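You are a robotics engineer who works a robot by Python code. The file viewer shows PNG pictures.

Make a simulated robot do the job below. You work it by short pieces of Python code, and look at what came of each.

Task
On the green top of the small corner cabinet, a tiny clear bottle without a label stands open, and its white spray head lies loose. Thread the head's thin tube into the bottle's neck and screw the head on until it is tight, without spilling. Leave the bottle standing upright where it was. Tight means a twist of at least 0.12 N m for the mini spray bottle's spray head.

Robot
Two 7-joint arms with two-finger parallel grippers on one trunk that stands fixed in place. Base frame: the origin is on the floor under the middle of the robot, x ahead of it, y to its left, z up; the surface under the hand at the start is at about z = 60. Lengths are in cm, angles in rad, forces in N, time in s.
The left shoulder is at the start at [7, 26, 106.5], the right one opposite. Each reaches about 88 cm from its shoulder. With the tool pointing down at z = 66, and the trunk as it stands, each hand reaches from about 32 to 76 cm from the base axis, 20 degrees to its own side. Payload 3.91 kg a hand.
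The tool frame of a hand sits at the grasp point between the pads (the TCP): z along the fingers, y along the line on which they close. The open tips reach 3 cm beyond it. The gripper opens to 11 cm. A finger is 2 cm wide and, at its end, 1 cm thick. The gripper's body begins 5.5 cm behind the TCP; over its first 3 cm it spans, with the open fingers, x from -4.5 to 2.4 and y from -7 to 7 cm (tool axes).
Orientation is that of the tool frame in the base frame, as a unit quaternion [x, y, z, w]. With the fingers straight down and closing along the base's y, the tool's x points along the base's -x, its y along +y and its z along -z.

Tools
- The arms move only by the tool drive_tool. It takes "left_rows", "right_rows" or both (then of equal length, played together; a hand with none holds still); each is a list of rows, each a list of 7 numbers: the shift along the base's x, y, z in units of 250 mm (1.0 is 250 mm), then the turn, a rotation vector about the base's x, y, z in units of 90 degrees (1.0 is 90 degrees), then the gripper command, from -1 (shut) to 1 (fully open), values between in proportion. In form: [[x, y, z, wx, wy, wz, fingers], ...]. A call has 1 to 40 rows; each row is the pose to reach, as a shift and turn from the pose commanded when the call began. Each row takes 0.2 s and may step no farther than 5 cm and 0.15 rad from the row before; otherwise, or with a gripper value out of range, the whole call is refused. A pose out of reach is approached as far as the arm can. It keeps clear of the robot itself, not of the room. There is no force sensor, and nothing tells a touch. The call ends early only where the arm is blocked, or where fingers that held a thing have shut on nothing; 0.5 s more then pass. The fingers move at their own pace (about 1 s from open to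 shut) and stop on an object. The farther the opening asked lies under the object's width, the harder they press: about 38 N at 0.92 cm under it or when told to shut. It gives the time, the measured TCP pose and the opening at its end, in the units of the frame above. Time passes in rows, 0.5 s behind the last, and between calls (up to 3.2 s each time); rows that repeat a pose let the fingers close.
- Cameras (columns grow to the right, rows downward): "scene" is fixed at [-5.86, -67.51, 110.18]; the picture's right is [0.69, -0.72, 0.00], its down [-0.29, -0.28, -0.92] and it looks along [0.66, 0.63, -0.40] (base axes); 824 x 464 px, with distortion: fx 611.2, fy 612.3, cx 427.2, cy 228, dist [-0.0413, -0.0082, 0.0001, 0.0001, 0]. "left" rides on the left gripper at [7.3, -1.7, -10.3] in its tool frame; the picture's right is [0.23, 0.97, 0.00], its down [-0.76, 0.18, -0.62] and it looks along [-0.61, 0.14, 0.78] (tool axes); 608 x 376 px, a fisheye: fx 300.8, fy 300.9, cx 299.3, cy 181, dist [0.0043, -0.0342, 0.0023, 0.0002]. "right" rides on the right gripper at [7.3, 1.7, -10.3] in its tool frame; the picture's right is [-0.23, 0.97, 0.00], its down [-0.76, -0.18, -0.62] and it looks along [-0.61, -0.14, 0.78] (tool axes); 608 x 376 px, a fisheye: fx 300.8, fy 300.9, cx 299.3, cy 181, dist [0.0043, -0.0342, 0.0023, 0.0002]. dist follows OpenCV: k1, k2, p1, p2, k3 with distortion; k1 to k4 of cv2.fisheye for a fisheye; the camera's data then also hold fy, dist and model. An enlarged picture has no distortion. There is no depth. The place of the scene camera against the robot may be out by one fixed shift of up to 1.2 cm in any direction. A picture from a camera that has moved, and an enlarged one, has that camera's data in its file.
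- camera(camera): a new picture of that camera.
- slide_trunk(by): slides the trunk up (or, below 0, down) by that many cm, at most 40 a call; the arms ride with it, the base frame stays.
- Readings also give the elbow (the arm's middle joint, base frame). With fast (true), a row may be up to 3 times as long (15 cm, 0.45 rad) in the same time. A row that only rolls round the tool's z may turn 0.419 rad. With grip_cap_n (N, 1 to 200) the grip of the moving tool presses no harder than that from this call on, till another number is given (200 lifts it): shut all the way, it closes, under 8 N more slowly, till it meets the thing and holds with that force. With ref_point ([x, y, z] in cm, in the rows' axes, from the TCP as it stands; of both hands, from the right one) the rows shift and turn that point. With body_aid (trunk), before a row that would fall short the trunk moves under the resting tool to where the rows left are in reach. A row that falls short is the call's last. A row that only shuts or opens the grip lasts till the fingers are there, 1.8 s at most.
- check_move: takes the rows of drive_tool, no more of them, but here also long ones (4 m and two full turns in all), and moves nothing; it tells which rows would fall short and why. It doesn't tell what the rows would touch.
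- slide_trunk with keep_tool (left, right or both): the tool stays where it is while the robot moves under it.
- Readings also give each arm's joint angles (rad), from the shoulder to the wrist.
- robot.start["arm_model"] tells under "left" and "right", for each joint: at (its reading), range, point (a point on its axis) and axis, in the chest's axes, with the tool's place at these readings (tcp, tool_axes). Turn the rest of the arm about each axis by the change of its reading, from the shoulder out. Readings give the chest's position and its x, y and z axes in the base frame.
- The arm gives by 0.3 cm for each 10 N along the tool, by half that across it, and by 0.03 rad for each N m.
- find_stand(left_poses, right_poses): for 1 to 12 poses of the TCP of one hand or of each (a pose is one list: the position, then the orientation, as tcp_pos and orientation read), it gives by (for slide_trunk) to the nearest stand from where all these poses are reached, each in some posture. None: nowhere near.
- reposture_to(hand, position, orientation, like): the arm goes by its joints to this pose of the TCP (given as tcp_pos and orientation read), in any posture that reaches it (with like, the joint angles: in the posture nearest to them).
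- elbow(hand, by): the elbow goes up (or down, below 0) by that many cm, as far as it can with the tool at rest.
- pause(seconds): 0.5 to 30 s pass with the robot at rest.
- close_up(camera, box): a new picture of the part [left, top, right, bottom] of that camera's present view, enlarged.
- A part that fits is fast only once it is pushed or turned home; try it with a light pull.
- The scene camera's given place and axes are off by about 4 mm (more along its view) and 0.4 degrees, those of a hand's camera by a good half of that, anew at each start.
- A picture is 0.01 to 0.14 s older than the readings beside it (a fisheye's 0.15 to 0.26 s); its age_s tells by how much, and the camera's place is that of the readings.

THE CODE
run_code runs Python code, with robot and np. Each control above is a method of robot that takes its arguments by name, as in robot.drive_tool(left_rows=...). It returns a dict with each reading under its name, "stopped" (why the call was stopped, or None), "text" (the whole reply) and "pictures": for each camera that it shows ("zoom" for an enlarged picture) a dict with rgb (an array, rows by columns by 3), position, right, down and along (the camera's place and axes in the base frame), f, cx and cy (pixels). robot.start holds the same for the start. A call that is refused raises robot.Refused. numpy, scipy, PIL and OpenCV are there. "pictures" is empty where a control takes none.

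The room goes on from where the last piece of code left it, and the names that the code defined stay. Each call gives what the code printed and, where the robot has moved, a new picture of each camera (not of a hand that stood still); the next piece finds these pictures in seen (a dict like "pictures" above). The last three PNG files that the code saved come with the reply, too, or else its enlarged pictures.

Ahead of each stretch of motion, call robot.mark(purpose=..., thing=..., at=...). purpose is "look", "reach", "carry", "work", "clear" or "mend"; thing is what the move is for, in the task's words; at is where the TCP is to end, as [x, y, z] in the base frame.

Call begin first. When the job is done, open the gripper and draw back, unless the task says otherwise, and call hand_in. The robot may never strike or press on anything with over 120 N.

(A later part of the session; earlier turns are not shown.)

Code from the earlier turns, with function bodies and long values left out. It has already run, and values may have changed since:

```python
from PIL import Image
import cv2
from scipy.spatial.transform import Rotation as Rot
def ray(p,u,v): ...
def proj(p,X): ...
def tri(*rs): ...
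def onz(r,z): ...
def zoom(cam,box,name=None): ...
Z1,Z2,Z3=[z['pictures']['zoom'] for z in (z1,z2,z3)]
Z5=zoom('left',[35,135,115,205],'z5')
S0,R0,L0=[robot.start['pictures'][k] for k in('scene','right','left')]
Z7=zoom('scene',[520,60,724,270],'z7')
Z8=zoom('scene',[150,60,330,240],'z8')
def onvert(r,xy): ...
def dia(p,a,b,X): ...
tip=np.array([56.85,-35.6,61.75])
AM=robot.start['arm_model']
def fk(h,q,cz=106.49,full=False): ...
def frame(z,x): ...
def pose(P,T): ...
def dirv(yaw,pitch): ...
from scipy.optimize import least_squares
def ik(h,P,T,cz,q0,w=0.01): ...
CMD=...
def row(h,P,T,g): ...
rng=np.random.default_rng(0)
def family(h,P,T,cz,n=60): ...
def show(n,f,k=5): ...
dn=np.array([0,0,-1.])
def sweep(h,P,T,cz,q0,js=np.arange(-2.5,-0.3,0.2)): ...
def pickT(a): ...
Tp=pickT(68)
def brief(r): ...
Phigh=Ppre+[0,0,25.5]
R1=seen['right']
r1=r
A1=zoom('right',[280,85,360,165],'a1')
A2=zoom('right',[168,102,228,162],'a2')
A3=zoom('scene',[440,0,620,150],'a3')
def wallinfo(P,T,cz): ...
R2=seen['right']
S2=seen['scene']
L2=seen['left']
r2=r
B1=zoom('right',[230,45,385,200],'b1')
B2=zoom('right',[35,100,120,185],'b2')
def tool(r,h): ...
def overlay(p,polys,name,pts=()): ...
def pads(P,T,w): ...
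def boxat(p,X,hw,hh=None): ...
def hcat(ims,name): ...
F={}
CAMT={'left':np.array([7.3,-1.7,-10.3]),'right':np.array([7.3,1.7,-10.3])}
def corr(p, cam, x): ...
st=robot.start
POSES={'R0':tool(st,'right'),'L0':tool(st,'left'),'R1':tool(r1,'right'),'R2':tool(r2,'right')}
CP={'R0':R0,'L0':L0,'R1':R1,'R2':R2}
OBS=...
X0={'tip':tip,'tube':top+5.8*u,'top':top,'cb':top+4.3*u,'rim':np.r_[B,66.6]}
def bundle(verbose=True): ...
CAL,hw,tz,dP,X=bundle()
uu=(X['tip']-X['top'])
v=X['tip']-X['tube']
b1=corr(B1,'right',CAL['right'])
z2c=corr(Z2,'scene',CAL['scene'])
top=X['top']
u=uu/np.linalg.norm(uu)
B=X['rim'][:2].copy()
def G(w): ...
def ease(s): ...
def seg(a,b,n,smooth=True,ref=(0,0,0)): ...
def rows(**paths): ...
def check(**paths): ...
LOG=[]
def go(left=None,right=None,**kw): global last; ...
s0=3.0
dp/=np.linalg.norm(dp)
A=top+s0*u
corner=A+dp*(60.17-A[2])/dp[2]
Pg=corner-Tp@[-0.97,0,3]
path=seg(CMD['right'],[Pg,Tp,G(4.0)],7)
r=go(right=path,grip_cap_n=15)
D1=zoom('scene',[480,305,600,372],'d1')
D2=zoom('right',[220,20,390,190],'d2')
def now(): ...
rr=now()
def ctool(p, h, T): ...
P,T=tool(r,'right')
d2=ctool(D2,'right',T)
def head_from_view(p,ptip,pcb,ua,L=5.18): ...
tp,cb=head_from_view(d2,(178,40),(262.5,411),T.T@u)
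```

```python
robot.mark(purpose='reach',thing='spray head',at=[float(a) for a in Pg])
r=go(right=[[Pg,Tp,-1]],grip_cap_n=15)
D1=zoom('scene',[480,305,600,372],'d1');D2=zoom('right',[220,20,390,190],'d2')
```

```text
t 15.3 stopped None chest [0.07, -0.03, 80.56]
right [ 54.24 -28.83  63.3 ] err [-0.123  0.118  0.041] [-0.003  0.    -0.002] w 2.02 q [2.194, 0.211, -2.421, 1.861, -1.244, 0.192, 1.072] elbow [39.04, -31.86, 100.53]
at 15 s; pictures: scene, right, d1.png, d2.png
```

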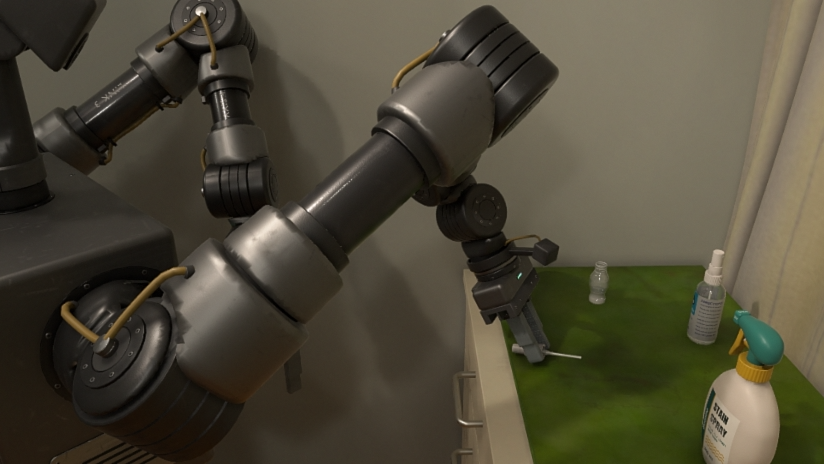

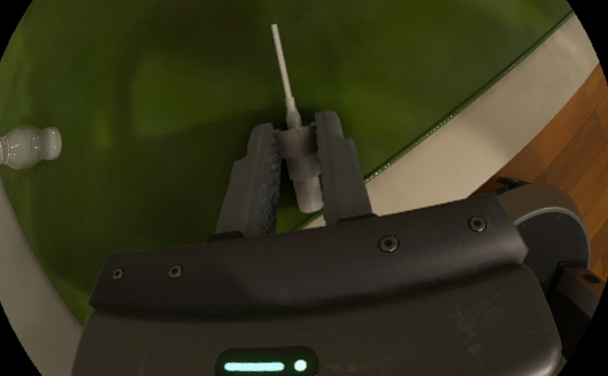

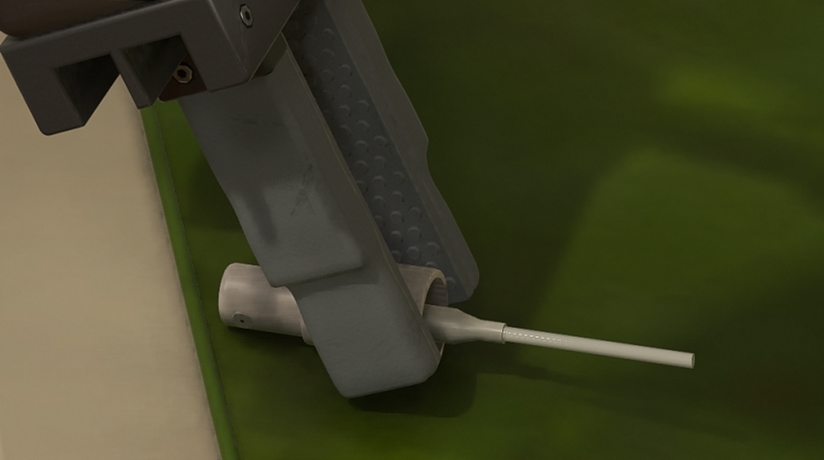

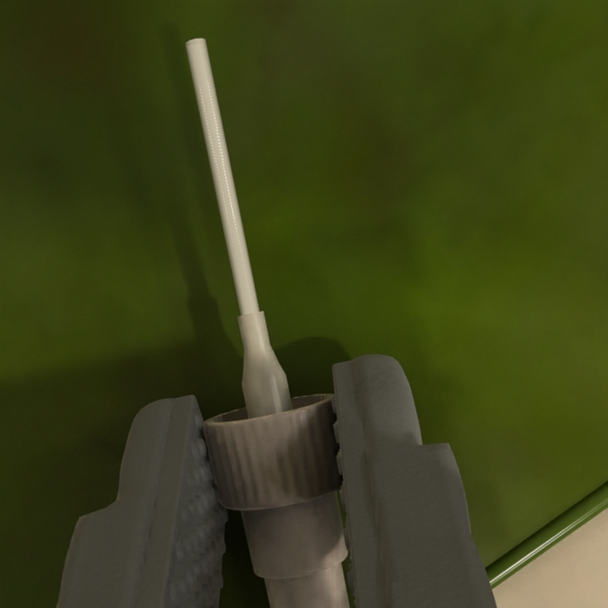

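```python
E1=zoom('left',[200,40,420,200],'e1')
Image.fromarray(L0['rgb'][0:160,220:500]).resize((1120,640),Image.BICUBIC).save('l0c.png')
Image.fromarray(L2['rgb'][0:190,210:590]).resize((1520,760),Image.BICUBIC).save('l2c.png')
s0c=corr(S0,'scene',CAL['scene']);r0c=corr(R0,'right',CAL['right'])
print('nozzle',tri(ray(s0c,738,316),ray(r0c,203,201)),'back',tri(ray(s0c,770,352),ray(r0c,157,171)))
qL=np.array(last['left_joint angles'])
for yaw,back,dz,j3 in[(-35,8,1.5,-1.9),(-35,8,6,-2.1)]:
    TL=frame(dirv(yaw,14),[0,0,1]);PL=np.r_[B,63.5+dz]-back*TL[:,2]
    f=sweep('left',PL,TL,80.56,[1.389,-0.33,-1.322,0.9,-0.225,-0.296,-1.864],js=[j3]);print(PL,f)
    for s in np.linspace(0,1,11):
        P,T,pts=fk('left',qL+s*(f[0][1]-qL),80.56,True);print(round(s,1),P.round(1),'x-y %.0f'%(P[0]-P[1]),T[:,2].round(2),T[:,0].round(2),'wrist',pts[5].round(0),'elbow',pts[3].round(0),round(pts[3][:2].sum(),1))
```

```text
nozzle (array([ 54.367, -53.822,  77.253]), [0.2993485556895501, 0.29934855568957325]) back (array([ 50.846, -57.928,  76.28 ]), [0.09078732695606102, 0.0907873269560376])
[ 67.72  -23.537  66.935] [(np.float64(0.18681135734111903), array([ 1.62 , -0.215, -1.9  ,  1.188, -0.191, -0.709, -1.111]), array([43.477, 14.997, 81.348]))]
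0.0 [31.8  2.1 56.3] x-y 30 [ 0.  0. -1.] [-1. -0. -0.] wrist [32.  2. 75.] elbow [ 37.  16. 101.] 53.0
0.1 [33.8 -3.9 56.1] x-y 38 [ 0.03 -0.17 -0.99] [-0.98 -0.18  0.  ] wrist [33. -1. 75.] elbow [ 38.  16. 100.] 54.1
0.2 [36.2 -9.4 56.6] x-y 46 [ 0.07 -0.33 -0.94] [-0.93 -0.35  0.05] wrist [35. -3. 75.] elbow [39. 16. 98.] 55.0
0.3 [ 39.  -14.4  57.6] x-y 53 [ 0.12 -0.46 -0.88] [-0.85 -0.51  0.15] wrist [37. -6. 74.] elbow [40. 16. 96.] 55.9
0.4 [ 42.2 -18.7  59.1] x-y 61 [ 0.19 -0.58 -0.79] [-0.73 -0.63  0.28] wrist [39. -8. 74.] elbow [41. 15. 94.] 56.6
0.5 [ 45.8 -22.1  60.7] x-y 68 [ 0.27 -0.66 -0.7 ] [-0.58 -0.69  0.43] wrist [41. -9. 74.] elbow [42. 15. 92.] 57.2
0.6 [ 49.9 -24.5  62.5] x-y 74 [ 0.37 -0.71 -0.59] [-0.4  -0.7   0.59] wrist [ 43. -11.  74.] elbow [42. 15. 90.] 57.7
0.7 [ 54.2 -25.9  64.2] x-y 80 [ 0.48 -0.73 -0.49] [-0.22 -0.64  0.73] wrist [ 45. -12.  73.] elbow [43. 15. 88.] 58.1
0.8 [ 58.7 -26.2  65.6] x-y 85 [ 0.59 -0.71 -0.39] [-0.05 -0.52  0.85] wrist [ 48. -13.  73.] elbow [43. 15. 86.] 58.3
0.9 [ 63.3 -25.4  66.5] x-y 89 [ 0.69 -0.65 -0.31] [ 0.09 -0.35  0.93] wrist [ 50. -13.  72.] elbow [43. 15. 83.] 58.5
1.0 [ 67.7 -23.5  66.9] x-y 91 [ 0.79 -0.56 -0.24] [ 0.2  -0.14  0.97] wrist [ 53. -13.  72.] elbow [43. 15. 81.] 58.5
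[ 67.72  -23.537  71.435] [(np.float64(0.11640044969405516), array([ 1.861, -0.285, -2.1  ,  1.212, -0.281, -0.624, -0.719]), array([41.646, 12.715, 89.236]))]
0.0 [31.8  2.1 56.3] x-y 30 [ 0.  0. -1.] [-1. -0. -0.] wrist [32.  2. 75.] elbow [ 37.  16. 101.] 53.0
0.1 [34.6 -2.9 56.2] x-y 37 [ 0.05 -0.13 -0.99] [-0.98 -0.22 -0.02] wrist [34. -0. 75.] elbow [ 38.  16. 100.] 53.4
0.2 [37.7 -7.5 56.6] x-y 45 [ 0.12 -0.26 -0.96] [-0.9  -0.43  0.  ] wrist [35. -3. 75.] elbow [38. 15. 99.] 53.7
0.3 [ 41.1 -11.7  57.5] x-y 53 [ 0.19 -0.37 -0.91] [-0.79 -0.61  0.08] wrist [37. -5. 75.] elbow [39. 15. 98.] 53.9
0.4 [ 44.6 -15.4  58.8] x-y 60 [ 0.27 -0.47 -0.84] [-0.64 -0.74  0.2 ] wrist [39. -7. 75.] elbow [40. 15. 97.] 54.1
0.5 [ 48.4 -18.6  60.5] x-y 67 [ 0.36 -0.54 -0.76] [-0.47 -0.81  0.35] wrist [42. -8. 75.] elbow [40. 14. 95.] 54.3
0.6 [ 52.2 -21.   62.4] x-y 73 [ 0.45 -0.6  -0.67] [-0.3  -0.8   0.52] wrist [ 44. -10.  75.] elbow [40. 14. 94.] 54.4
0.7 [ 56.2 -22.8  64.6] x-y 79 [ 0.54 -0.62 -0.57] [-0.13 -0.73  0.68] wrist [ 46. -11.  75.] elbow [41. 14. 93.] 54.5
0.8 [ 60.1 -23.8  66.9] x-y 84 [ 0.63 -0.63 -0.46] [ 0.02 -0.58  0.81] wrist [ 48. -12.  76.] elbow [41. 13. 92.] 54.5
0.9 [ 64.  -24.   69.2] x-y 88 [ 0.72 -0.6  -0.35] [ 0.13 -0.38  0.92] wrist [ 50. -13.  76.] elbow [41. 13. 91.] 54.4
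1.0 [ 67.7 -23.5  71.4] x-y 91 [ 0.79 -0.56 -0.24] [ 0.2  -0.14  0.97] wrist [ 53. -13.  76.] elbow [42. 13. 89.] 54.4
at 15 s; pictures: e1.png, l0c.png, l2c.png
```

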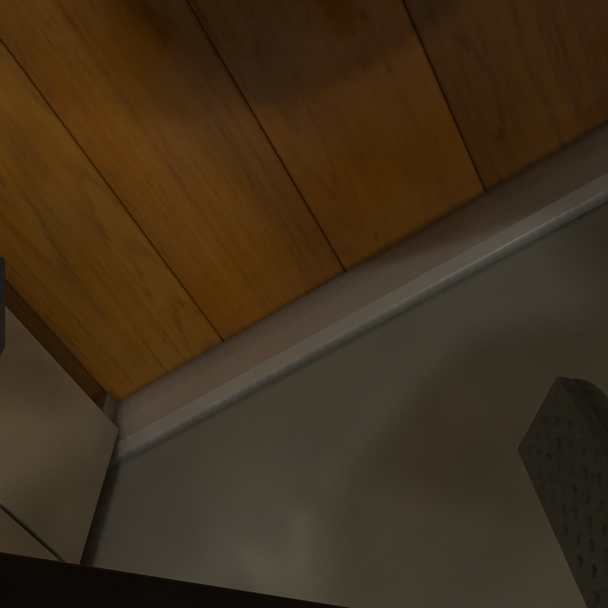

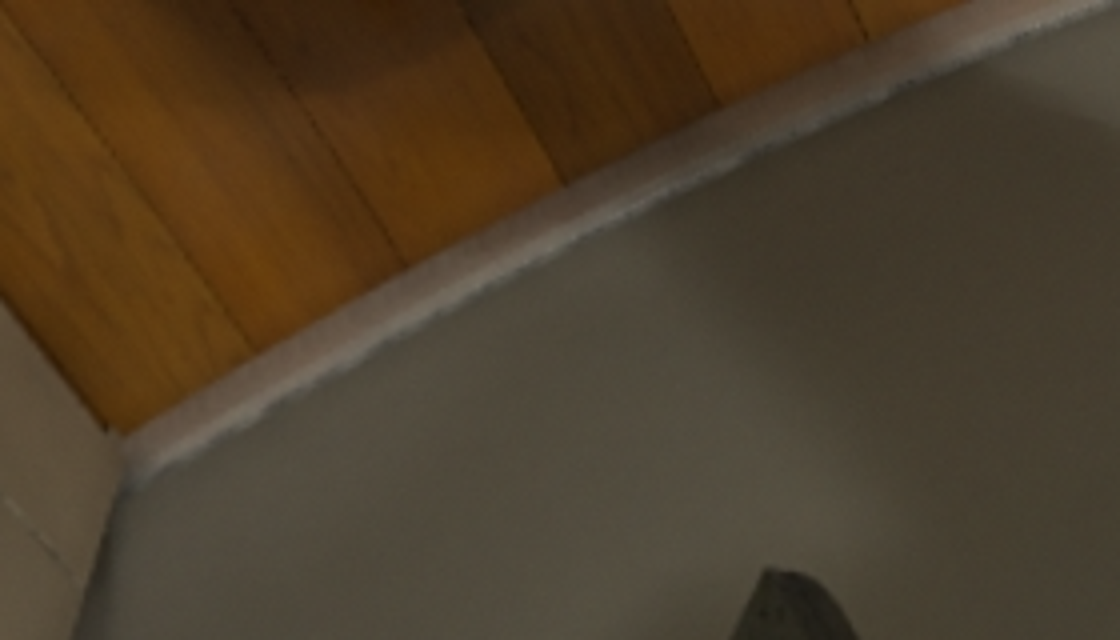

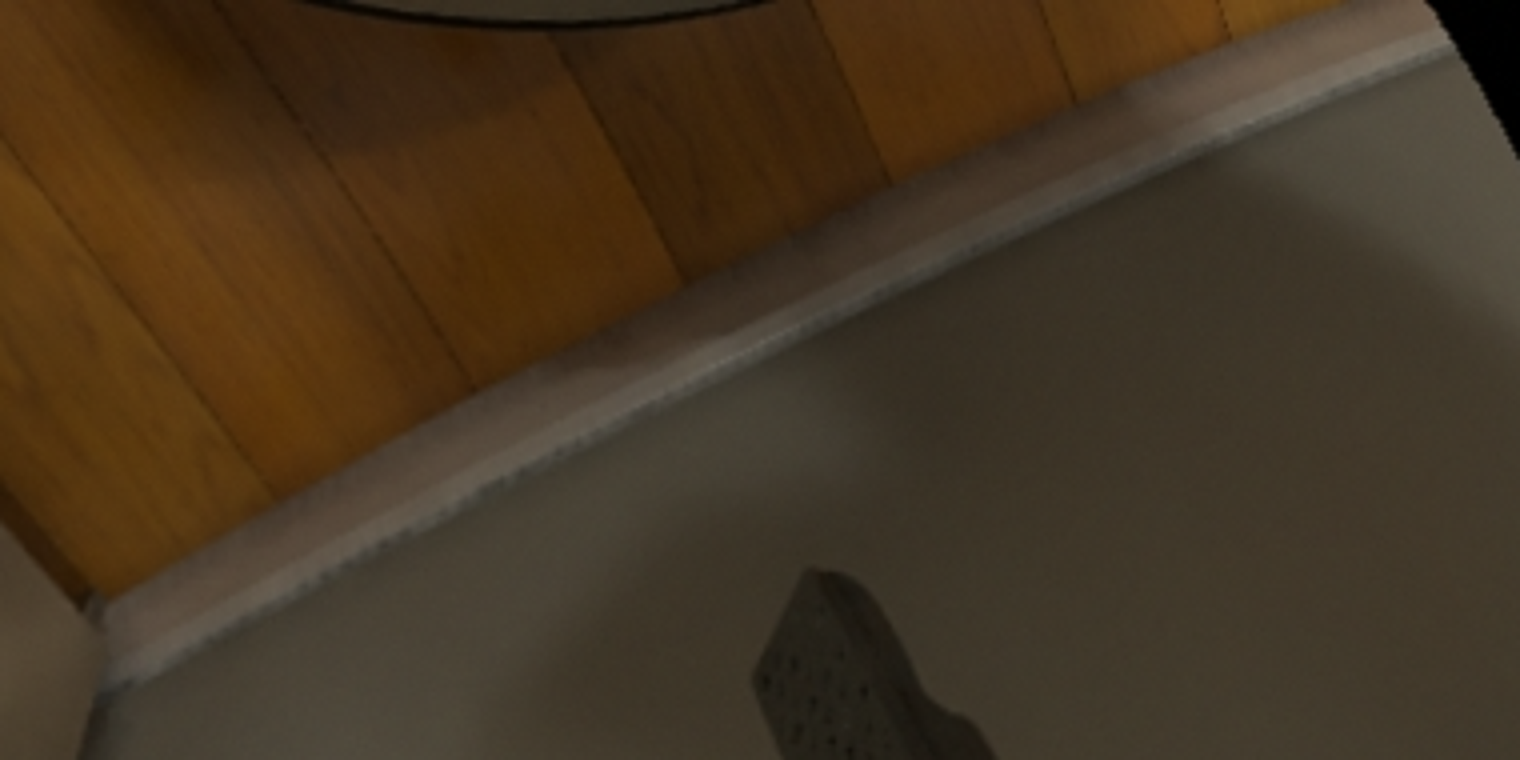

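```python
def plane(p,a,b):
    (o,d1),(_,d2)=ray(p,*a),ray(p,*b);n=np.cross(d1,d2);n/=np.linalg.norm(n);return n,n@o
n,d=plane(E1,(118,463),(606,202))
for q in[(300,400),(700,185),(1080,20)]:
    o,v=ray(L0,220+q[0]/4-.4,q[1]/4-.4);Y=o+v*(d-n@o)/(n@v);print('wall',Y,Y[0]+Y[1])
print([onz(ray(E1,*q),0) for q in[(223,342),(346,271),(485,191)]])
def jac(h,q,cz):
    P,T=fk(h,q,cz);J=np.zeros((6,7))
    for i in range(7):
        dq=np.zeros(7);dq[i]=1e-5;p,t=fk(h,q+dq,cz)
        J[:,i]=np.r_[p-P,20*Rot.from_matrix(t@T.T).as_rotvec()]/1e-5
    return P,T,J
def gpts(P,T,w,h):
    sy=1 if h=='right' else -1;e=max(5.8,w/2+1.6)
    L=[[x,s*(w/2+t),3] for x in(-1,1) for s in(-1,1) for t in(0,1)]+[[x,y,z] for x in(-2.4,2.4) for y in(-e,e) for z in(-5.5,-10.5)]+[[-4.5,y,z] for y in(-4,4) for z in(-5.5,-10)]
    L+=[[8.15+a,sy*1.9+b,-11.4+c] for a,b,c in[(2,0,0),(0,0,2),(0,2,0),(0,-2,0),(0,0,-2)]]
    return P+np.array(L)@T.T
def sim(h,path,q=None,every=2,cz=None):
    q=np.array(last[h+'_joint angles']) if q is None else q.copy();cz=cz or last['chest position'][2]
    lo,hi=np.array(AM[h]['range']).T
    for i,(Pt,Tt,g) in enumerate(path):
        for _ in range(12):
            P,T,J=jac(h,q,cz);e=np.r_[Pt-P,20*Rot.from_matrix(Tt@T.T).as_rotvec()]
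            q=np.clip(q+0.5*J.T@np.linalg.solve(J@J.T+0.1*np.eye(6),e),lo,hi)
        if i%every==every-1 or i==len(path)-1:
            P,T,pts=fk(h,q,cz,True);g_=gpts(Pt,Tt,max(2,(g+1)*5.5),h)
            cl=np.maximum((70-(g_[:,0]-g_[:,1]))/1.414,g_[:,2]-60).min()
            print(i,Pt.round(1),'e%.2f'%np.linalg.norm(P-Pt),q.round(2),'el',pts[3].round(0),'%.1f'%pts[3][:2].sum(),'wr',pts[5].round(0),'cab %.1f'%cl)
    return q
from scipy.interpolate import CubicSpline
from scipy.spatial.transform import RotationSpline
def spline(ws,ts,n,ref=(0,0,0)):
    ref=np.array(ref,float);ts=np.array(ts,float)/ts[-1]
    cs=CubicSpline(ts,[w[0]+w[1]@ref for w in ws],bc_type='natural');rs=RotationSpline(ts,Rot.from_matrix([w[1] for w in ws]));out=[]
    v=np.minimum(1,np.minimum(np.arange(n)+.7,n-.3-np.arange(n))/3);S=np.minimum(np.cumsum(v)/v.sum(),1)
    for s in S:
        T=rs(s).as_matrix();out.append([cs(s)-T@ref,T,float(np.interp(s,ts,[w[2] for w in ws]))])
    return out
def steps(h,path):
    p=[CMD[h]]+path
    return max(np.linalg.norm(a[0]-b[0]) for a,b in zip(p,p[1:])),max(Rot.from_matrix(a[1]@b[1].T).magnitude() for a,b in zip(p,p[1:]))
W=np.array([65,-31.5]);cbT=np.array([0.66,0,2.71]);uT=np.array([0.931,0,0.364])
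Ti=frame(dirv(40,21.4),dn);Ph=np.r_[W,74.5]-Ti@cbT
def mid(Ta,Tb,s): return Rot.from_rotvec(s*Rot.from_matrix(Tb@Ta.T).as_rotvec()).as_matrix()@Ta
pr=spline([CMD['right'],[Pg+[0,0,3.5],mid(Tp,Ti,0.03),-1],[np.array([57,-31,73.5]),mid(Tp,Ti,0.42),-1],[Ph,Ti,-1]],[0,.14,.5,1],22)
print(steps('right',pr));sim('right',pr);print(check(right=pr))
TL1=frame(dirv(-30,14),[0,0,1]);PL1=np.r_[B,63.5+1.5]-7*TL1[:,2]
qe=sweep('left',PL1,TL1,80.56,[1.389,-0.33,-1.322,0.9,-0.225,-0.296,-1.864],js=[-1.9])[0][1];print(qe)
Tm=fk('left',qL+0.4*(qe-qL),80.56)[1];Tm2=fk('left',qL+0.75*(qe-qL),80.56)[1]
pl=spline([CMD['left'],[np.array([42,-15,65.]),Tm,G(8.5)],[np.array([57,-23,68.5]),Tm2,G(7)],[PL1,TL1,G(7)]],[0,.4,.75,1],24)
print(steps('left',pl));sim('left',pl)
```

```text
wall [59.242  7.071  9.194] 66.31311578793975
wall [35.126 29.982 10.888] 65.1083719007793
wall [10.757 54.394 10.868] 65.15072039235203
[array([60.058,  3.715,  0.   ]), array([49.938, 13.737,  0.   ]), array([39.964, 23.642,  0.   ])]
(np.float64(1.2635564154955379), 0.1376957289729754)
1 [ 54.3 -28.9  64.3] e0.00 [ 2.22  0.22 -2.41  1.87 -1.24  0.21  1.07] el [ 38. -32. 101.] 6.0 wr [ 51. -20.  81.] cab 1.2
3 [ 54.4 -28.9  66.7] e0.00 [ 2.27  0.25 -2.39  1.86 -1.25  0.25  1.05] el [ 37. -34. 103.] 3.6 wr [ 51. -21.  84.] cab 3.6
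5 [ 54.8 -29.3  69.1] e0.00 [ 2.32  0.34 -2.36  1.85 -1.22  0.3   1.06] el [ 35. -37. 104.] -1.4 wr [ 52. -23.  87.] cab 5.7
7 [ 55.5 -29.9  71.1] e0.00 [ 2.36  0.48 -2.32  1.83 -1.16  0.33  1.11] el [ 33. -42. 104.] -8.4 wr [ 52. -27.  90.] cab 7.7
9 [ 56.5 -30.7  72.8] e0.00 [ 2.37  0.64 -2.27  1.82 -1.08  0.35  1.18] el [ 31. -47. 102.] -15.9 wr [ 52. -32.  91.] cab 9.3
11 [ 57.6 -31.3  74.1] e0.00 [ 2.36  0.78 -2.22  1.81 -0.98  0.35  1.27] el [ 29. -51.  99.] -22.4 wr [ 51. -36.  91.] cab 10.5
13 [ 58.8 -31.8  74.9] e0.00 [ 2.32  0.91 -2.16  1.81 -0.86  0.32  1.37] el [ 27. -54.  96.] -27.5 wr [ 51. -39.  91.] cab 11.4
15 [ 60.1 -32.2  75.5] e0.00 [ 2.25  1.01 -2.11  1.82 -0.72  0.28  1.47] el [ 25. -57.  93.] -31.4 wr [ 50. -42.  89.] cab 12.3
17 [ 61.4 -32.6  75.8] e0.00 [ 2.17  1.09 -2.07  1.83 -0.56  0.21  1.57] el [ 24. -58.  91.] -34.2 wr [ 50. -43.  87.] cab 13.0
19 [ 62.7 -32.9  76. ] e0.00 [ 2.07  1.15 -2.03  1.85 -0.38  0.14  1.66] el [ 24. -60.  88.] -36.1 wr [ 50. -44.  84.] cab 11.7
21 [ 63.3 -33.   76.1] e0.00 [ 2.02  1.17 -2.02  1.86 -0.29  0.1   1.7 ] el [ 23. -60.  87.] -36.5 wr [ 50. -44.  83.] cab 10.8
every row is in reach
[ 1.616 -0.291 -1.9    1.097 -0.268 -0.762 -1.034]
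(np.float64(2.6233203275633534), 0.13391493520773742)
1 [32.4  0.3 57.3] e0.00 [ 2.23 -0.18 -2.15  2.26 -0.61  0.09 -2.33] el [ 37.  17. 102.] 54.1 wr [32.  2. 76.] cab 20.2
3 [34.4 -3.8 59.3] e0.00 [ 2.22 -0.13 -2.1   2.2  -0.57  0.05 -2.2 ] el [ 38.  18. 102.] 55.9 wr [34.  0. 78.] cab 16.3
5 [36.6 -8.  61.4] e0.00 [ 2.2  -0.11 -2.06  2.13 -0.54 -0.02 -2.05] el [ 38.  19. 101.] 57.0 wr [35. -1. 79.] cab 11.6
7 [ 39.2 -11.8  63.4] e0.00 [ 2.18 -0.11 -2.03  2.06 -0.52 -0.11 -1.9 ] el [ 39.  19. 101.] 57.7 wr [36. -3. 80.] cab 7.1
9 [ 42.2 -15.2  65.1] e0.00 [ 2.14 -0.11 -2.01  1.98 -0.5  -0.21 -1.76] el [39. 19. 99.] 58.3 wr [38. -4. 80.] cab 4.9
11 [ 45.8 -18.1  66.6] e0.00 [ 2.08 -0.12 -1.99  1.89 -0.48 -0.31 -1.62] el [40. 19. 98.] 59.0 wr [40. -6. 80.] cab 5.0
13 [ 49.9 -20.4  67.8] e0.00 [ 2.01 -0.12 -1.97  1.78 -0.46 -0.4  -1.5 ] el [41. 18. 95.] 59.7 wr [42. -7. 79.] cab 2.6
15 [ 54.1 -22.1  68.4] e0.00 [ 1.93 -0.14 -1.95  1.66 -0.43 -0.49 -1.38] el [42. 18. 92.] 60.1 wr [44. -9. 78.] cab 3.9
17 [ 58.4 -23.3  68.4] e0.00 [ 1.83 -0.16 -1.93  1.52 -0.39 -0.59 -1.28] el [43. 17. 89.] 60.0 wr [ 47. -11.  76.] cab 4.7
19 [ 62.6 -24.   67.9] e0.00 [ 1.73 -0.2  -1.91  1.37 -0.34 -0.69 -1.19] el [43. 16. 85.] 59.0 wr [ 49. -12.  74.] cab 4.6
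21 [ 66.5 -24.5  67.1] e0.00 [ 1.63 -0.25 -1.88  1.19 -0.28 -0.76 -1.12] el [43. 14. 82.] 56.7 wr [ 51. -14.  72.] cab 3.9
23 [ 68.2 -24.6  66.7] e0.00 [ 1.59 -0.28 -1.87  1.1  -0.26 -0.77 -1.09] el [43. 13. 80.] 55.2 wr [ 52. -15.  71.] cab 3.7
at 15 s; pictures: scene
```

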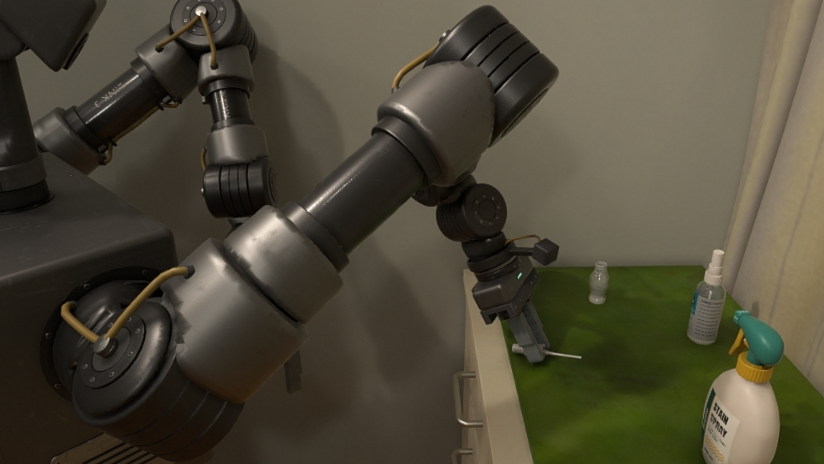

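```python
robot.mark(purpose='carry',thing='spray head',at=[float(a) for a in Ph])
r=go(right=pr)
P,T=tool(r,'right')
D2=zoom('right',[220,20,390,190],'d2')
D1=zoom('scene',boxat(S2,P+T@cbT,75,42),'d1')
```

```text
t 20.2 stopped None chest [-0.01, -0.0, 80.51]
right [ 63.32 -33.04  76.16] err [ 0.068 -0.073  0.057] [-0.001  0.003  0.001] w 2.01 q [1.929, 1.182, -1.869, 1.845, -0.363, 0.103, 1.679] elbow [23.2, -59.93, 85.55]
at 20 s; pictures: scene, right, d2.png, d1.png
```

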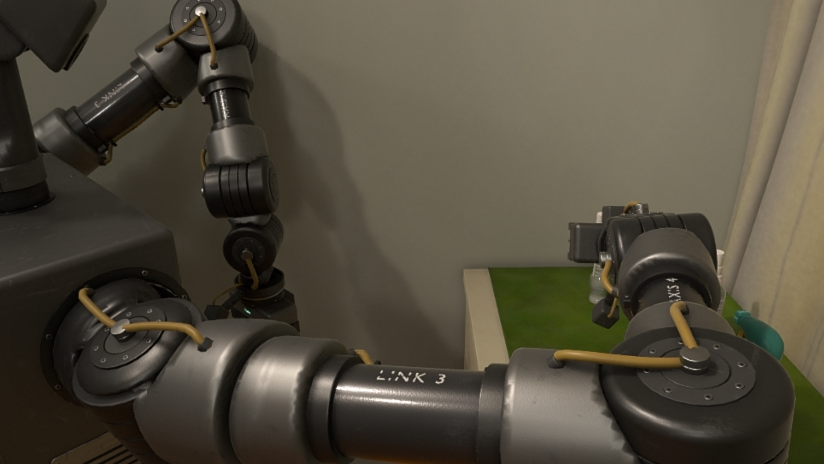

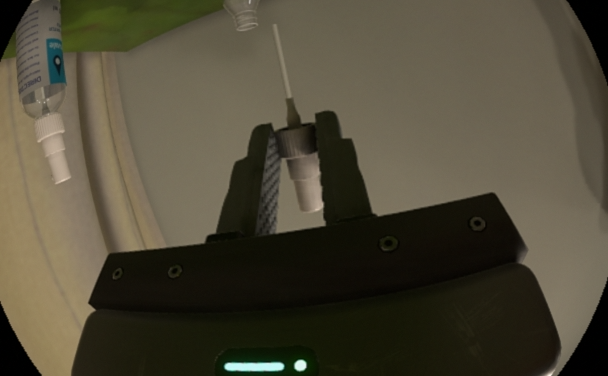

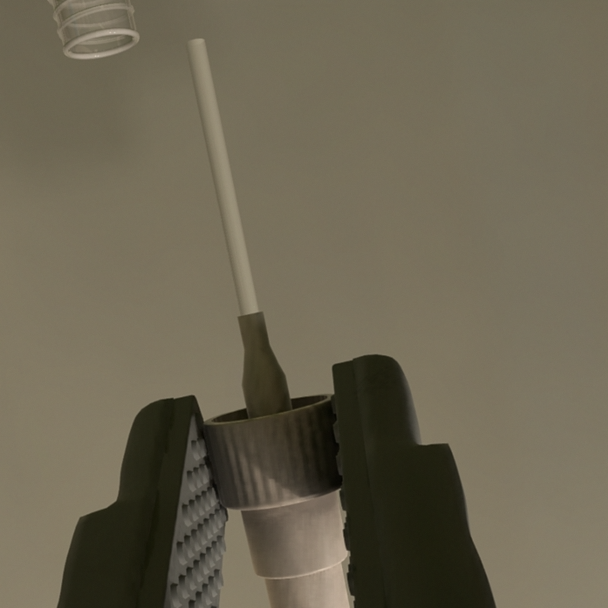

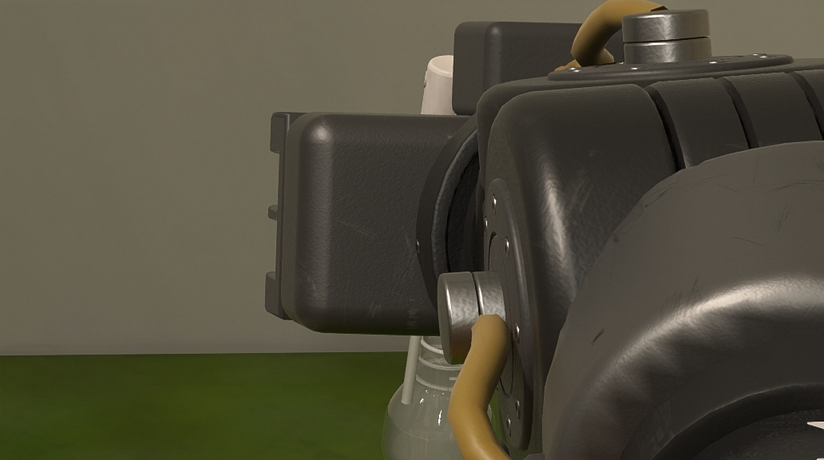

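```python
r3=r;R3=seen['right']
def boxp(xr,yr,zr,st=0.7):
    g=np.stack(np.meshgrid(*[np.linspace(a,b,max(2,int(abs(b-a)/st)+1)) for a,b in(xr,yr,zr)]),-1).reshape(-1,3);return g
sph=rng.normal(size=(200,3));sph/=np.linalg.norm(sph,axis=1)[:,None]
def cloud(h,P,T,w,head=False,fingers=True):
    sy=1 if h=='right' else -1
    L=[boxp((-2.4,2.4),(-5.8,5.8),(-10.5,-5.5)),boxp((-4.5,-2.4),(-4,4),(-10,-5.5)),sph*2.1+[8.15,sy*1.9,-11.4],sph*5+[0,0,-18],sph*4+[0,0,-13]]
    if fingers: L+=[boxp((-1,1),(s*w/2,s*(w/2+1.3)),(-5.5,3),.5) for s in(-1,1)]
    if head: L+=[cbT+np.linspace(-4.3,5.2,20)[:,None]*uT]
    return P+np.concatenate(L)@T.T
from scipy.spatial import cKDTree
def gap(a,b): return cKDTree(a).query(b)[0].min()
cr=cloud('right',Ph,Ti,2,True)
TL1=frame(dirv(-30,14),[0,0,1]);PL1=np.r_[B,63.5+1.2]-6*TL1[:,2]
qe=sweep('left',PL1,TL1,80.5,[1.389,-0.33,-1.322,0.9,-0.225,-0.296,-1.864],js=[-1.8])[0][1];print(qe)
ws=[CMD['left']];ts=[0]
for s,j2,up,w in[(0.2,-0.25,0.06,9),(0.45,-0.29,0.10,7.5),(0.75,-0.30,0.08,6.5)]:
    q=qL+s*(qe-qL);q[1]=j2;q[0]+=up;q[5]-=1.5*up
    P,T=fk('left',q,80.5);ws.append([P,T,G(w)]);ts.append(s)
pl=spline(ws+[[PL1,TL1,G(6.5)]],ts+[1],24)
print(steps('left',pl));sim('left',pl)
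print([round(gap(cr,cloud('left',p[0],p[1],(p[2]+1)*5.5)),1) for p in pl])
for i in(3,7,11,15,19,23):
    f=sweep('left',pl[i][0],pl[i][1],80.5,qL+i/23*(qe-qL),js=[-2.1,-1.9,-1.7,-1.5]);f.sort(key=lambda a:a[1][2]);print(i,[(round(float(e[:2].sum()),1),round(float(q[1]),2)) for m,q,e in f])
print(check(left=pl))
```

```text
[ 1.531 -0.289 -1.8    1.033 -0.21  -0.751 -1.221]
(np.float64(3.7419149304087713), 0.13549839433007027)
1 [32.8 -0.7 56.6] e0.00 [ 2.21 -0.2  -2.15  2.24 -0.62  0.05 -2.34] el [ 37.  16. 101.] 53.2 wr [32.  1. 76.] cab 19.4
3 [35.6 -7.3 57.3] e0.00 [ 2.17 -0.22 -2.11  2.13 -0.58 -0.07 -2.24] el [ 38.  15. 100.] 52.9 wr [34. -2. 76.] cab 13.1
5 [ 38.5 -13.7  58.7] e0.00 [ 2.13 -0.25 -2.08  2.01 -0.55 -0.19 -2.13] el [38. 14. 98.] 52.3 wr [35. -6. 76.] cab 6.5
7 [ 41.4 -19.2  61. ] e0.00 [ 2.08 -0.27 -2.04  1.89 -0.52 -0.3  -2.02] el [39. 13. 97.] 52.1 wr [36. -9. 76.] cab 1.5
9 [ 44.4 -23.7  63.7] e0.00 [ 2.03 -0.28 -2.01  1.78 -0.48 -0.4  -1.92] el [40. 13. 95.] 52.4 wr [ 38. -11.  76.] cab 1.7
11 [ 47.8 -27.   66.5] e0.00 [ 1.97 -0.29 -1.97  1.66 -0.44 -0.49 -1.82] el [40. 12. 93.] 52.8 wr [ 39. -13.  77.] cab 1.0
13 [ 51.5 -29.1  68.9] e0.00 [ 1.9  -0.29 -1.92  1.54 -0.39 -0.56 -1.72] el [41. 12. 91.] 53.4 wr [ 42. -15.  77.] cab 3.8
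15 [ 55.5 -29.9  70.4] e0.00 [ 1.82 -0.29 -1.88  1.42 -0.35 -0.63 -1.62] el [42. 12. 88.] 53.9 wr [ 44. -16.  77.] cab 6.0
17 [ 59.6 -29.5  70.6] e0.00 [ 1.73 -0.29 -1.84  1.31 -0.31 -0.69 -1.53] el [42. 12. 85.] 54.6 wr [ 46. -17.  76.] cab 6.4
19 [ 63.6 -28.   69.2] e0.00 [ 1.63 -0.28 -1.81  1.21 -0.26 -0.74 -1.44] el [43. 13. 82.] 55.2 wr [ 49. -17.  74.] cab 5.2
21 [ 67.4 -26.   67.1] e0.00 [ 1.53 -0.28 -1.76  1.09 -0.21 -0.76 -1.35] el [43. 13. 78.] 55.3 wr [ 52. -16.  72.] cab 3.7
23 [ 69.  -25.1  66.2] e0.00 [ 1.49 -0.28 -1.74  1.03 -0.19 -0.76 -1.32] el [43. 13. 77.] 55.1 wr [ 53. -16.  71.] cab 3.1
[np.float64(35.9), np.float64(34.3), np.float64(31.8), np.float64(29.2), np.float64(26.5), np.float64(23.8), np.float64(21.1), np.float64(18.2), np.float64(15.0), np.float64(12.2), np.float64(9.8), np.float64(7.8), np.float64(5.5), np.float64(4.0), np.float64(3.9), np.float64(2.4), np.float64(1.4), np.float64(1.3), np.float64(2.4), np.float64(1.8), np.float64(1.3), np.float64(2.2), np.float64(3.2), np.float64(3.6)]
3 [(53.3, -0.22), (59.6, -0.13), (63.2, -0.09), (64.1, -0.09)]
7 [(50.1, -0.3), (56.3, -0.21), (59.9, -0.17), (60.9, -0.16)]
11 [(48.7, -0.35), (54.4, -0.26), (57.8, -0.22), (59.0, -0.2)]
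15 [(48.7, -0.37), (53.6, -0.3), (56.5, -0.25), (57.4, -0.23)]
19 [(50.3, -0.37), (54.0, -0.3), (56.1, -0.26), (56.3, -0.25)]
23 [(50.9, -0.37), (53.8, -0.31), (55.3, -0.27), (55.0, -0.26)]
every row is in reach
at 20 s; pictures: scene
```

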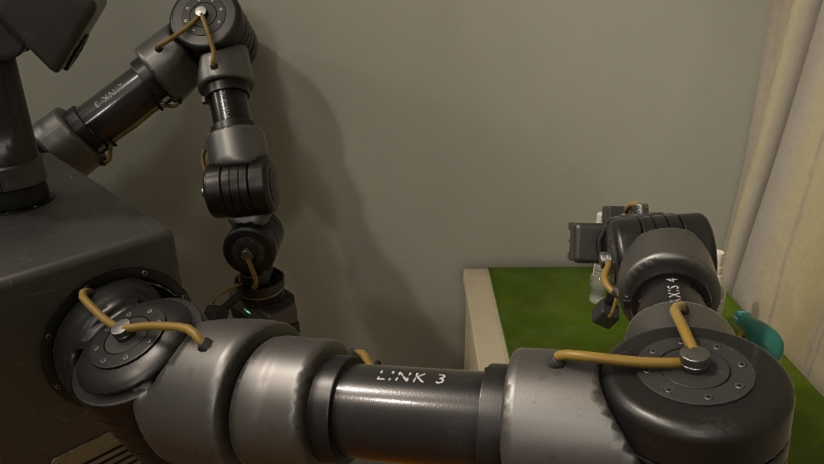

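```python
def Rz(a): return Rot.from_euler('z',a,degrees=True).as_matrix()
ws=[CMD['left']];ts=[0]
for s,wr,so,dy,w in[(0.25,(34.5,-6,77.5),0.28,15,9),(0.52,(39.5,-13,78),0.58,26,7.5),(0.78,(46,-16,75),0.85,20,6.5)]:
    T=Rz(dy)@mid(CMD['left'][1],TL1,so);ws.append([np.array(wr)+19*T[:,2],T,G(w)]);ts.append(s)
pl=spline(ws+[[PL1,TL1,G(6.5)]],ts+[1],28)
print(steps('left',pl));sim('left',pl)
print([round(float(gap(cr,cloud('left',p[0],p[1],(p[2]+1)*5.5))),1) for p in pl])
bot=np.concatenate([sph*1.6+np.r_[B,z] for z in(61.5,63.4,65.1)])
print([round(float(gap(bot,cloud('left',p[0],p[1],(p[2]+1)*5.5))),1) for p in pl[-8:]])
print(check(left=pl))
```

```text
(np.float64(2.884059879094339), 0.15556921189588752)
1 [32.1 -0.2 56.8] e0.00 [ 2.22 -0.19 -2.14  2.25 -0.61  0.09 -2.29] el [ 37.  16. 101.] 53.5 wr [32.  1. 76.] cab 20.0
3 [33.3 -5.4 58. ] e0.00 [ 2.19 -0.19 -2.09  2.17 -0.58  0.05 -2.06] el [ 38.  16. 100.] 54.2 wr [33. -2. 77.] cab 15.8
5 [ 35.  -10.6  59.3] e0.00 [ 2.16 -0.2  -2.04  2.08 -0.56 -0.03 -1.81] el [ 38.  16. 100.] 54.1 wr [34. -4. 77.] cab 10.8
7 [ 37.6 -15.   60.9] e0.00 [ 2.13 -0.22 -2.01  2.   -0.56 -0.13 -1.57] el [39. 15. 99.] 53.4 wr [35. -6. 78.] cab 6.0
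9 [ 41.3 -18.5  62.7] e0.00 [ 2.11 -0.25 -1.99  1.9  -0.59 -0.25 -1.35] el [39. 14. 98.] 52.3 wr [36. -9. 78.] cab 2.3
11 [ 45.6 -21.1  64.6] e0.00 [ 2.09 -0.29 -1.98  1.79 -0.64 -0.35 -1.15] el [38. 12. 97.] 50.9 wr [ 37. -11.  78.] cab 2.2
13 [ 50.  -22.7  66.2] e0.00 [ 2.07 -0.33 -1.98  1.68 -0.71 -0.46 -0.96] el [38. 11. 96.] 49.4 wr [ 39. -13.  78.] cab 1.4
15 [ 54.  -23.4  67.6] e0.00 [ 2.03 -0.36 -1.98  1.56 -0.77 -0.56 -0.79] el [38. 10. 95.] 48.3 wr [ 41. -14.  78.] cab 3.2
17 [ 57.6 -23.4  68.4] e0.00 [ 1.98 -0.39 -1.98  1.45 -0.82 -0.66 -0.66] el [39.  9. 93.] 47.7 wr [ 43. -15.  77.] cab 4.6
19 [ 60.7 -23.3  68.7] e0.00 [ 1.92 -0.4  -1.99  1.35 -0.8  -0.73 -0.58] el [39.  9. 91.] 47.8 wr [ 45. -16.  76.] cab 5.5
21 [ 63.5 -23.5  68.4] e0.00 [ 1.87 -0.4  -2.03  1.26 -0.7  -0.76 -0.58] el [40.  9. 89.] 48.5 wr [ 47. -16.  74.] cab 5.2
23 [ 66.  -24.   67.7] e0.00 [ 1.83 -0.39 -2.09  1.17 -0.53 -0.73 -0.62] el [40.  9. 88.] 49.3 wr [ 50. -16.  73.] cab 4.5
25 [ 68.1 -24.7  66.6] e0.00 [ 1.77 -0.4  -2.15  1.08 -0.36 -0.67 -0.66] el [41.  9. 86.] 49.6 wr [ 52. -16.  71.] cab 3.6
27 [ 69.  -25.1  66.2] e0.11 [ 1.75 -0.4  -2.18  1.02 -0.3  -0.65 -0.67] el [41.  9. 85.] 49.5 wr [ 53. -16.  71.] cab 3.1
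[36.0, 34.8, 32.8, 30.9, 29.1, 27.1, 25.0, 22.7, 20.4, 18.1, 16.0, 14.2, 12.9, 12.0, 10.4, 9.4, 8.8, 8.4, 6.6, 5.2, 4.0, 3.2, 3.0, 3.1, 3.2, 3.4, 3.6, 3.6]
[8.9, 7.8, 6.7, 5.6, 4.4, 3.5, 3.0, 2.8]
every row is in reach
at 20 s; pictures: scene
```

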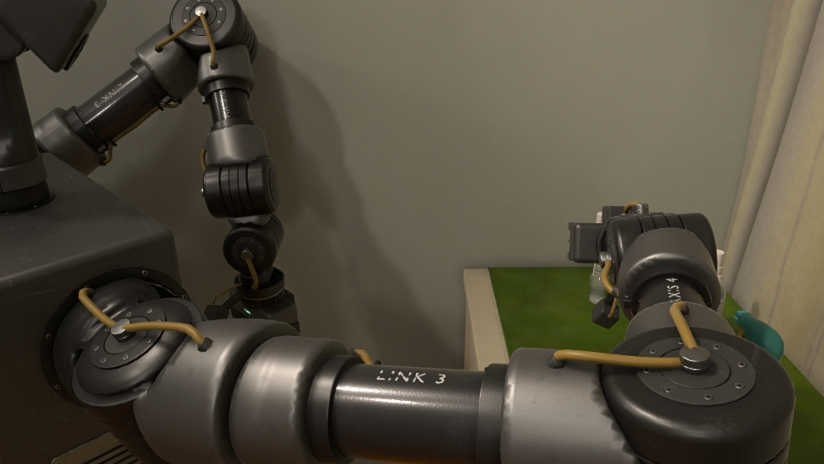

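```python
ws=[CMD['left']];ts=[0]
for s,wr,so,dy,w in[(0.25,(34.3,-6,78.5),0.28,11,9),(0.52,(39.5,-12.3,79.5),0.58,21,7.5),(0.78,(46,-15,75.5),0.85,16,6.5)]:
    T=Rz(dy)@mid(CMD['left'][1],TL1,so);ws.append([np.array(wr)+19*T[:,2],T,G(w)]);ts.append(s)
pl=spline(ws+[[PL1,TL1,G(6.5)]],ts+[1],29)
print(steps('left',pl));sim('left',pl)
print([round(float(gap(cr,cloud('left',p[0],p[1],(p[2]+1)*5.5))),1) for p in pl])
print(check(left=pl))
```

```text
(np.float64(2.812087220214342), 0.13961113138688697)
1 [32.  -0.1 57. ] e0.00 [ 2.22 -0.19 -2.14  2.26 -0.61  0.09 -2.3 ] el [ 37.  16. 101.] 53.5 wr [32.  1. 76.] cab 20.1
3 [32.8 -5.2 58.4] e0.00 [ 2.2  -0.18 -2.08  2.18 -0.58  0.07 -2.09] el [ 38.  16. 101.] 54.1 wr [33. -1. 77.] cab 16.4
5 [ 34.2 -10.3  59.9] e0.00 [ 2.17 -0.19 -2.03  2.1  -0.55  0.01 -1.87] el [ 38.  16. 100.] 54.2 wr [34. -4. 78.] cab 11.6
7 [ 36.5 -14.7  61.7] e0.00 [ 2.15 -0.21 -1.99  2.02 -0.55 -0.08 -1.66] el [38. 15. 99.] 53.8 wr [34. -6. 79.] cab 7.1
9 [ 39.7 -18.2  63.7] e0.00 [ 2.13 -0.22 -1.97  1.93 -0.56 -0.19 -1.46] el [38. 15. 99.] 53.2 wr [35. -8. 79.] cab 3.3
11 [ 43.7 -20.9  65.7] e0.00 [ 2.11 -0.25 -1.95  1.83 -0.6  -0.29 -1.27] el [38. 14. 98.] 52.3 wr [ 37. -10.  80.] cab 4.2
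13 [ 48.  -22.6  67.4] e0.00 [ 2.09 -0.28 -1.95  1.73 -0.64 -0.4  -1.1 ] el [39. 13. 97.] 51.3 wr [ 39. -12.  80.] cab 2.5
15 [ 52.  -23.5  68.7] e0.00 [ 2.05 -0.31 -1.95  1.63 -0.69 -0.51 -0.93] el [39. 12. 96.] 50.5 wr [ 40. -13.  79.] cab 4.2
17 [ 55.7 -23.7  69.3] e0.00 [ 2.   -0.33 -1.95  1.54 -0.73 -0.62 -0.8 ] el [39. 11. 94.] 50.2 wr [ 42. -14.  78.] cab 5.4
19 [ 59.  -23.5  69.5] e0.00 [ 1.94 -0.34 -1.96  1.44 -0.73 -0.71 -0.71] el [40. 11. 92.] 50.4 wr [ 44. -15.  77.] cab 6.1
21 [ 61.9 -23.5  69.1] e0.00 [ 1.88 -0.35 -1.99  1.35 -0.67 -0.76 -0.68] el [40. 10. 90.] 50.8 wr [ 46. -15.  75.] cab 5.9
23 [ 64.6 -23.8  68.3] e0.00 [ 1.83 -0.35 -2.03  1.25 -0.55 -0.76 -0.69] el [41. 10. 88.] 51.2 wr [ 49. -15.  74.] cab 5.1
25 [ 67.  -24.4  67.2] e0.00 [ 1.78 -0.36 -2.09  1.14 -0.4  -0.71 -0.72] el [41. 10. 86.] 51.1 wr [ 51. -15.  72.] cab 4.1
27 [ 68.8 -25.   66.3] e0.00 [ 1.73 -0.38 -2.12  1.04 -0.31 -0.67 -0.74] el [41.  9. 84.] 50.5 wr [ 53. -16.  71.] cab 3.3
28 [ 69.  -25.1  66.2] e0.00 [ 1.72 -0.38 -2.13  1.02 -0.3  -0.66 -0.74] el [41.  9. 84.] 50.4 wr [ 53. -16.  71.] cab 3.1
[36.1, 34.8, 33.0, 31.1, 29.3, 27.4, 25.5, 23.3, 20.9, 18.5, 16.1, 13.9, 12.1, 11.0, 10.5, 9.2, 8.3, 7.8, 7.6, 6.7, 5.3, 4.0, 3.1, 2.7, 2.9, 3.1, 3.4, 3.6, 3.6]
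every row is in reach
at 20 s; pictures: scene
```

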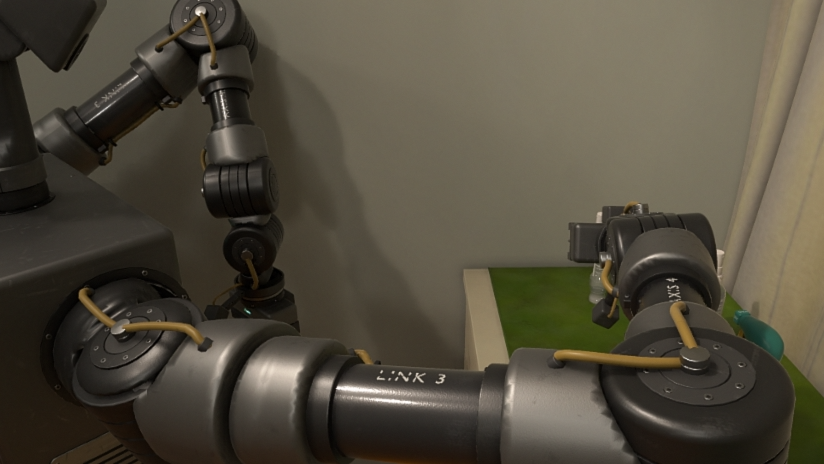

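```python
robot.mark(purpose='reach',thing='bottle',at=[float(a) for a in PL1])
r=go(left=pl[:7])
sim('left',pl[7:],every=3);
```

```text
t 22.0 stopped None chest [-0.31, -0.21, 80.43]
left [ 34.76 -12.45  60.84] err [-0.447  0.101  0.054] [ 0.006  0.    -0.003] w 9.29 q [2.136, -0.183, -1.983, 2.061, -0.59, -0.038, -1.775] elbow [38.81, 16.4, 98.89]
2 [ 39.7 -18.2  63.7] e0.00 [ 2.11 -0.21 -1.94  1.93 -0.6  -0.19 -1.47] el [39. 15. 98.] 54.0 wr [35. -8. 79.] cab 3.3
5 [ 45.9 -21.9  66.6] e0.00 [ 2.08 -0.25 -1.92  1.78 -0.65 -0.35 -1.2 ] el [39. 14. 97.] 52.6 wr [ 38. -11.  80.] cab 2.2
8 [ 52.  -23.5  68.7] e0.00 [ 2.03 -0.3  -1.92  1.63 -0.72 -0.52 -0.96] el [39. 12. 95.] 51.3 wr [ 40. -13.  79.] cab 4.2
11 [ 57.4 -23.6  69.5] e0.00 [ 1.95 -0.33 -1.93  1.49 -0.75 -0.68 -0.77] el [40. 11. 92.] 50.9 wr [ 43. -14.  78.] cab 5.8
14 [ 61.9 -23.5  69.1] e0.00 [ 1.87 -0.34 -1.96  1.35 -0.68 -0.78 -0.71] el [41. 11. 89.] 51.4 wr [ 46. -15.  75.] cab 5.9
17 [ 65.8 -24.1  67.8] e0.00 [ 1.79 -0.35 -2.03  1.2  -0.47 -0.75 -0.74] el [41. 10. 87.] 51.7 wr [ 50. -15.  73.] cab 4.6
20 [ 68.8 -25.   66.3] e0.00 [ 1.72 -0.37 -2.1   1.04 -0.31 -0.68 -0.77] el [41. 10. 84.] 51.0 wr [ 53. -16.  71.] cab 3.3
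21 [ 69.  -25.1  66.2] e0.00 [ 1.71 -0.38 -2.1   1.03 -0.29 -0.67 -0.77] el [41. 10. 84.] 50.8 wr [ 53. -16.  71.] cab 3.1
at 22 s; pictures: scene, left
```

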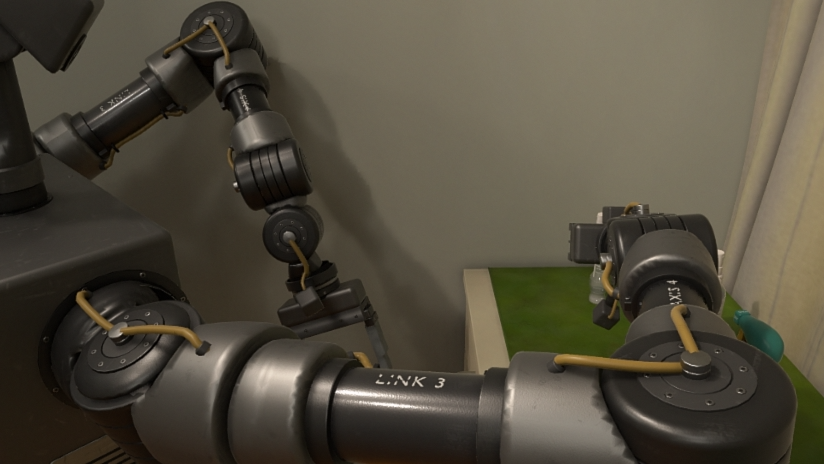

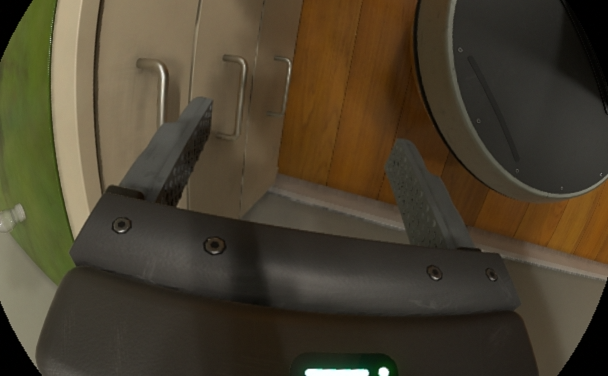

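```python
print(r['text']);print(r3['text'])
E=zoom('scene',[150,0,310,110],'e1')
S4=robot.camera(camera='scene')['pictures']['scene']
S3=r3['pictures'].get('scene');print(r3['pictures'].keys())
def shift(a,b,box):
    g=lambda p:cv2.cvtColor(p['rgb'],cv2.COLOR_RGB2GRAY).astype(np.float32)[box[1]:box[3],box[0]:box[2]]
    return cv2.phaseCorrelate(g(a),g(b))
print(shift(seen['scene'],S4,[560,200,800,460]))
if S3: print(shift(S3,S4,[560,200,800,460]))
```

```text
time: 22.0
left_tcp_pos: [34.76, -12.45, 60.84]
left_orientation: [-0.328, 0.923, -0.199, -0.035]
left_width: 9.29
left_joint angles: [2.136, -0.183, -1.983, 2.061, -0.59, -0.038, -1.775]
left_elbow: [38.81, 16.4, 98.89]
right_tcp_pos: [63.17, -33.17, 76.37]
right_orientation: [-0.283, 0.776, 0.194, 0.529]
right_width: 2.01
right_joint angles: [1.927, 1.182, -1.869, 1.843, -0.363, 0.105, 1.679]
right_elbow: [23.2, -59.93, 85.55]
left joints allow a turn about the tool's z of: [1.222, -4.887]
trunk travel left (down, up): [-31.5, 62.5]
chest position: [-0.31, -0.21, 80.43]
chest axes: [[1.0, 0.0, 0.0033], [0.0, 1.0, 0.0026], [-0.0033, -0.0026, 1.0]]
time: 20.2
left_tcp_pos: [31.67, 2.17, 56.25]
left_orientation: [0.0, 1.0, -0.001, 0.0]
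left_width: 11.02
left_joint angles: [2.225, -0.201, -2.164, 2.288, -0.634, 0.093, -2.384]
left_elbow: [36.8, 15.77, 101.42]
right_tcp_pos: [63.32, -33.04, 76.16]
right_orientation: [-0.283, 0.777, 0.193, 0.528]
right_width: 2.01
right_joint angles: [1.929, 1.182, -1.869, 1.845, -0.363, 0.103, 1.679]
right_elbow: [23.2, -59.93, 85.55]
right joints allow a turn about the tool's z of: [1.396, -4.712]
trunk travel left (down, up): [-31.5, 62.5]
chest position: [-0.01, -0.0, 80.51]
chest axes: [[1.0, 0.0, -0.0001], [0.0, 1.0, 0.0002], [0.0001, -0.0002, 1.0]]
dict_keys([])
((-0.0076410299939908555, -0.01024564876067302), 0.9924910905626085)
at 22 s; pictures: e1.png
```

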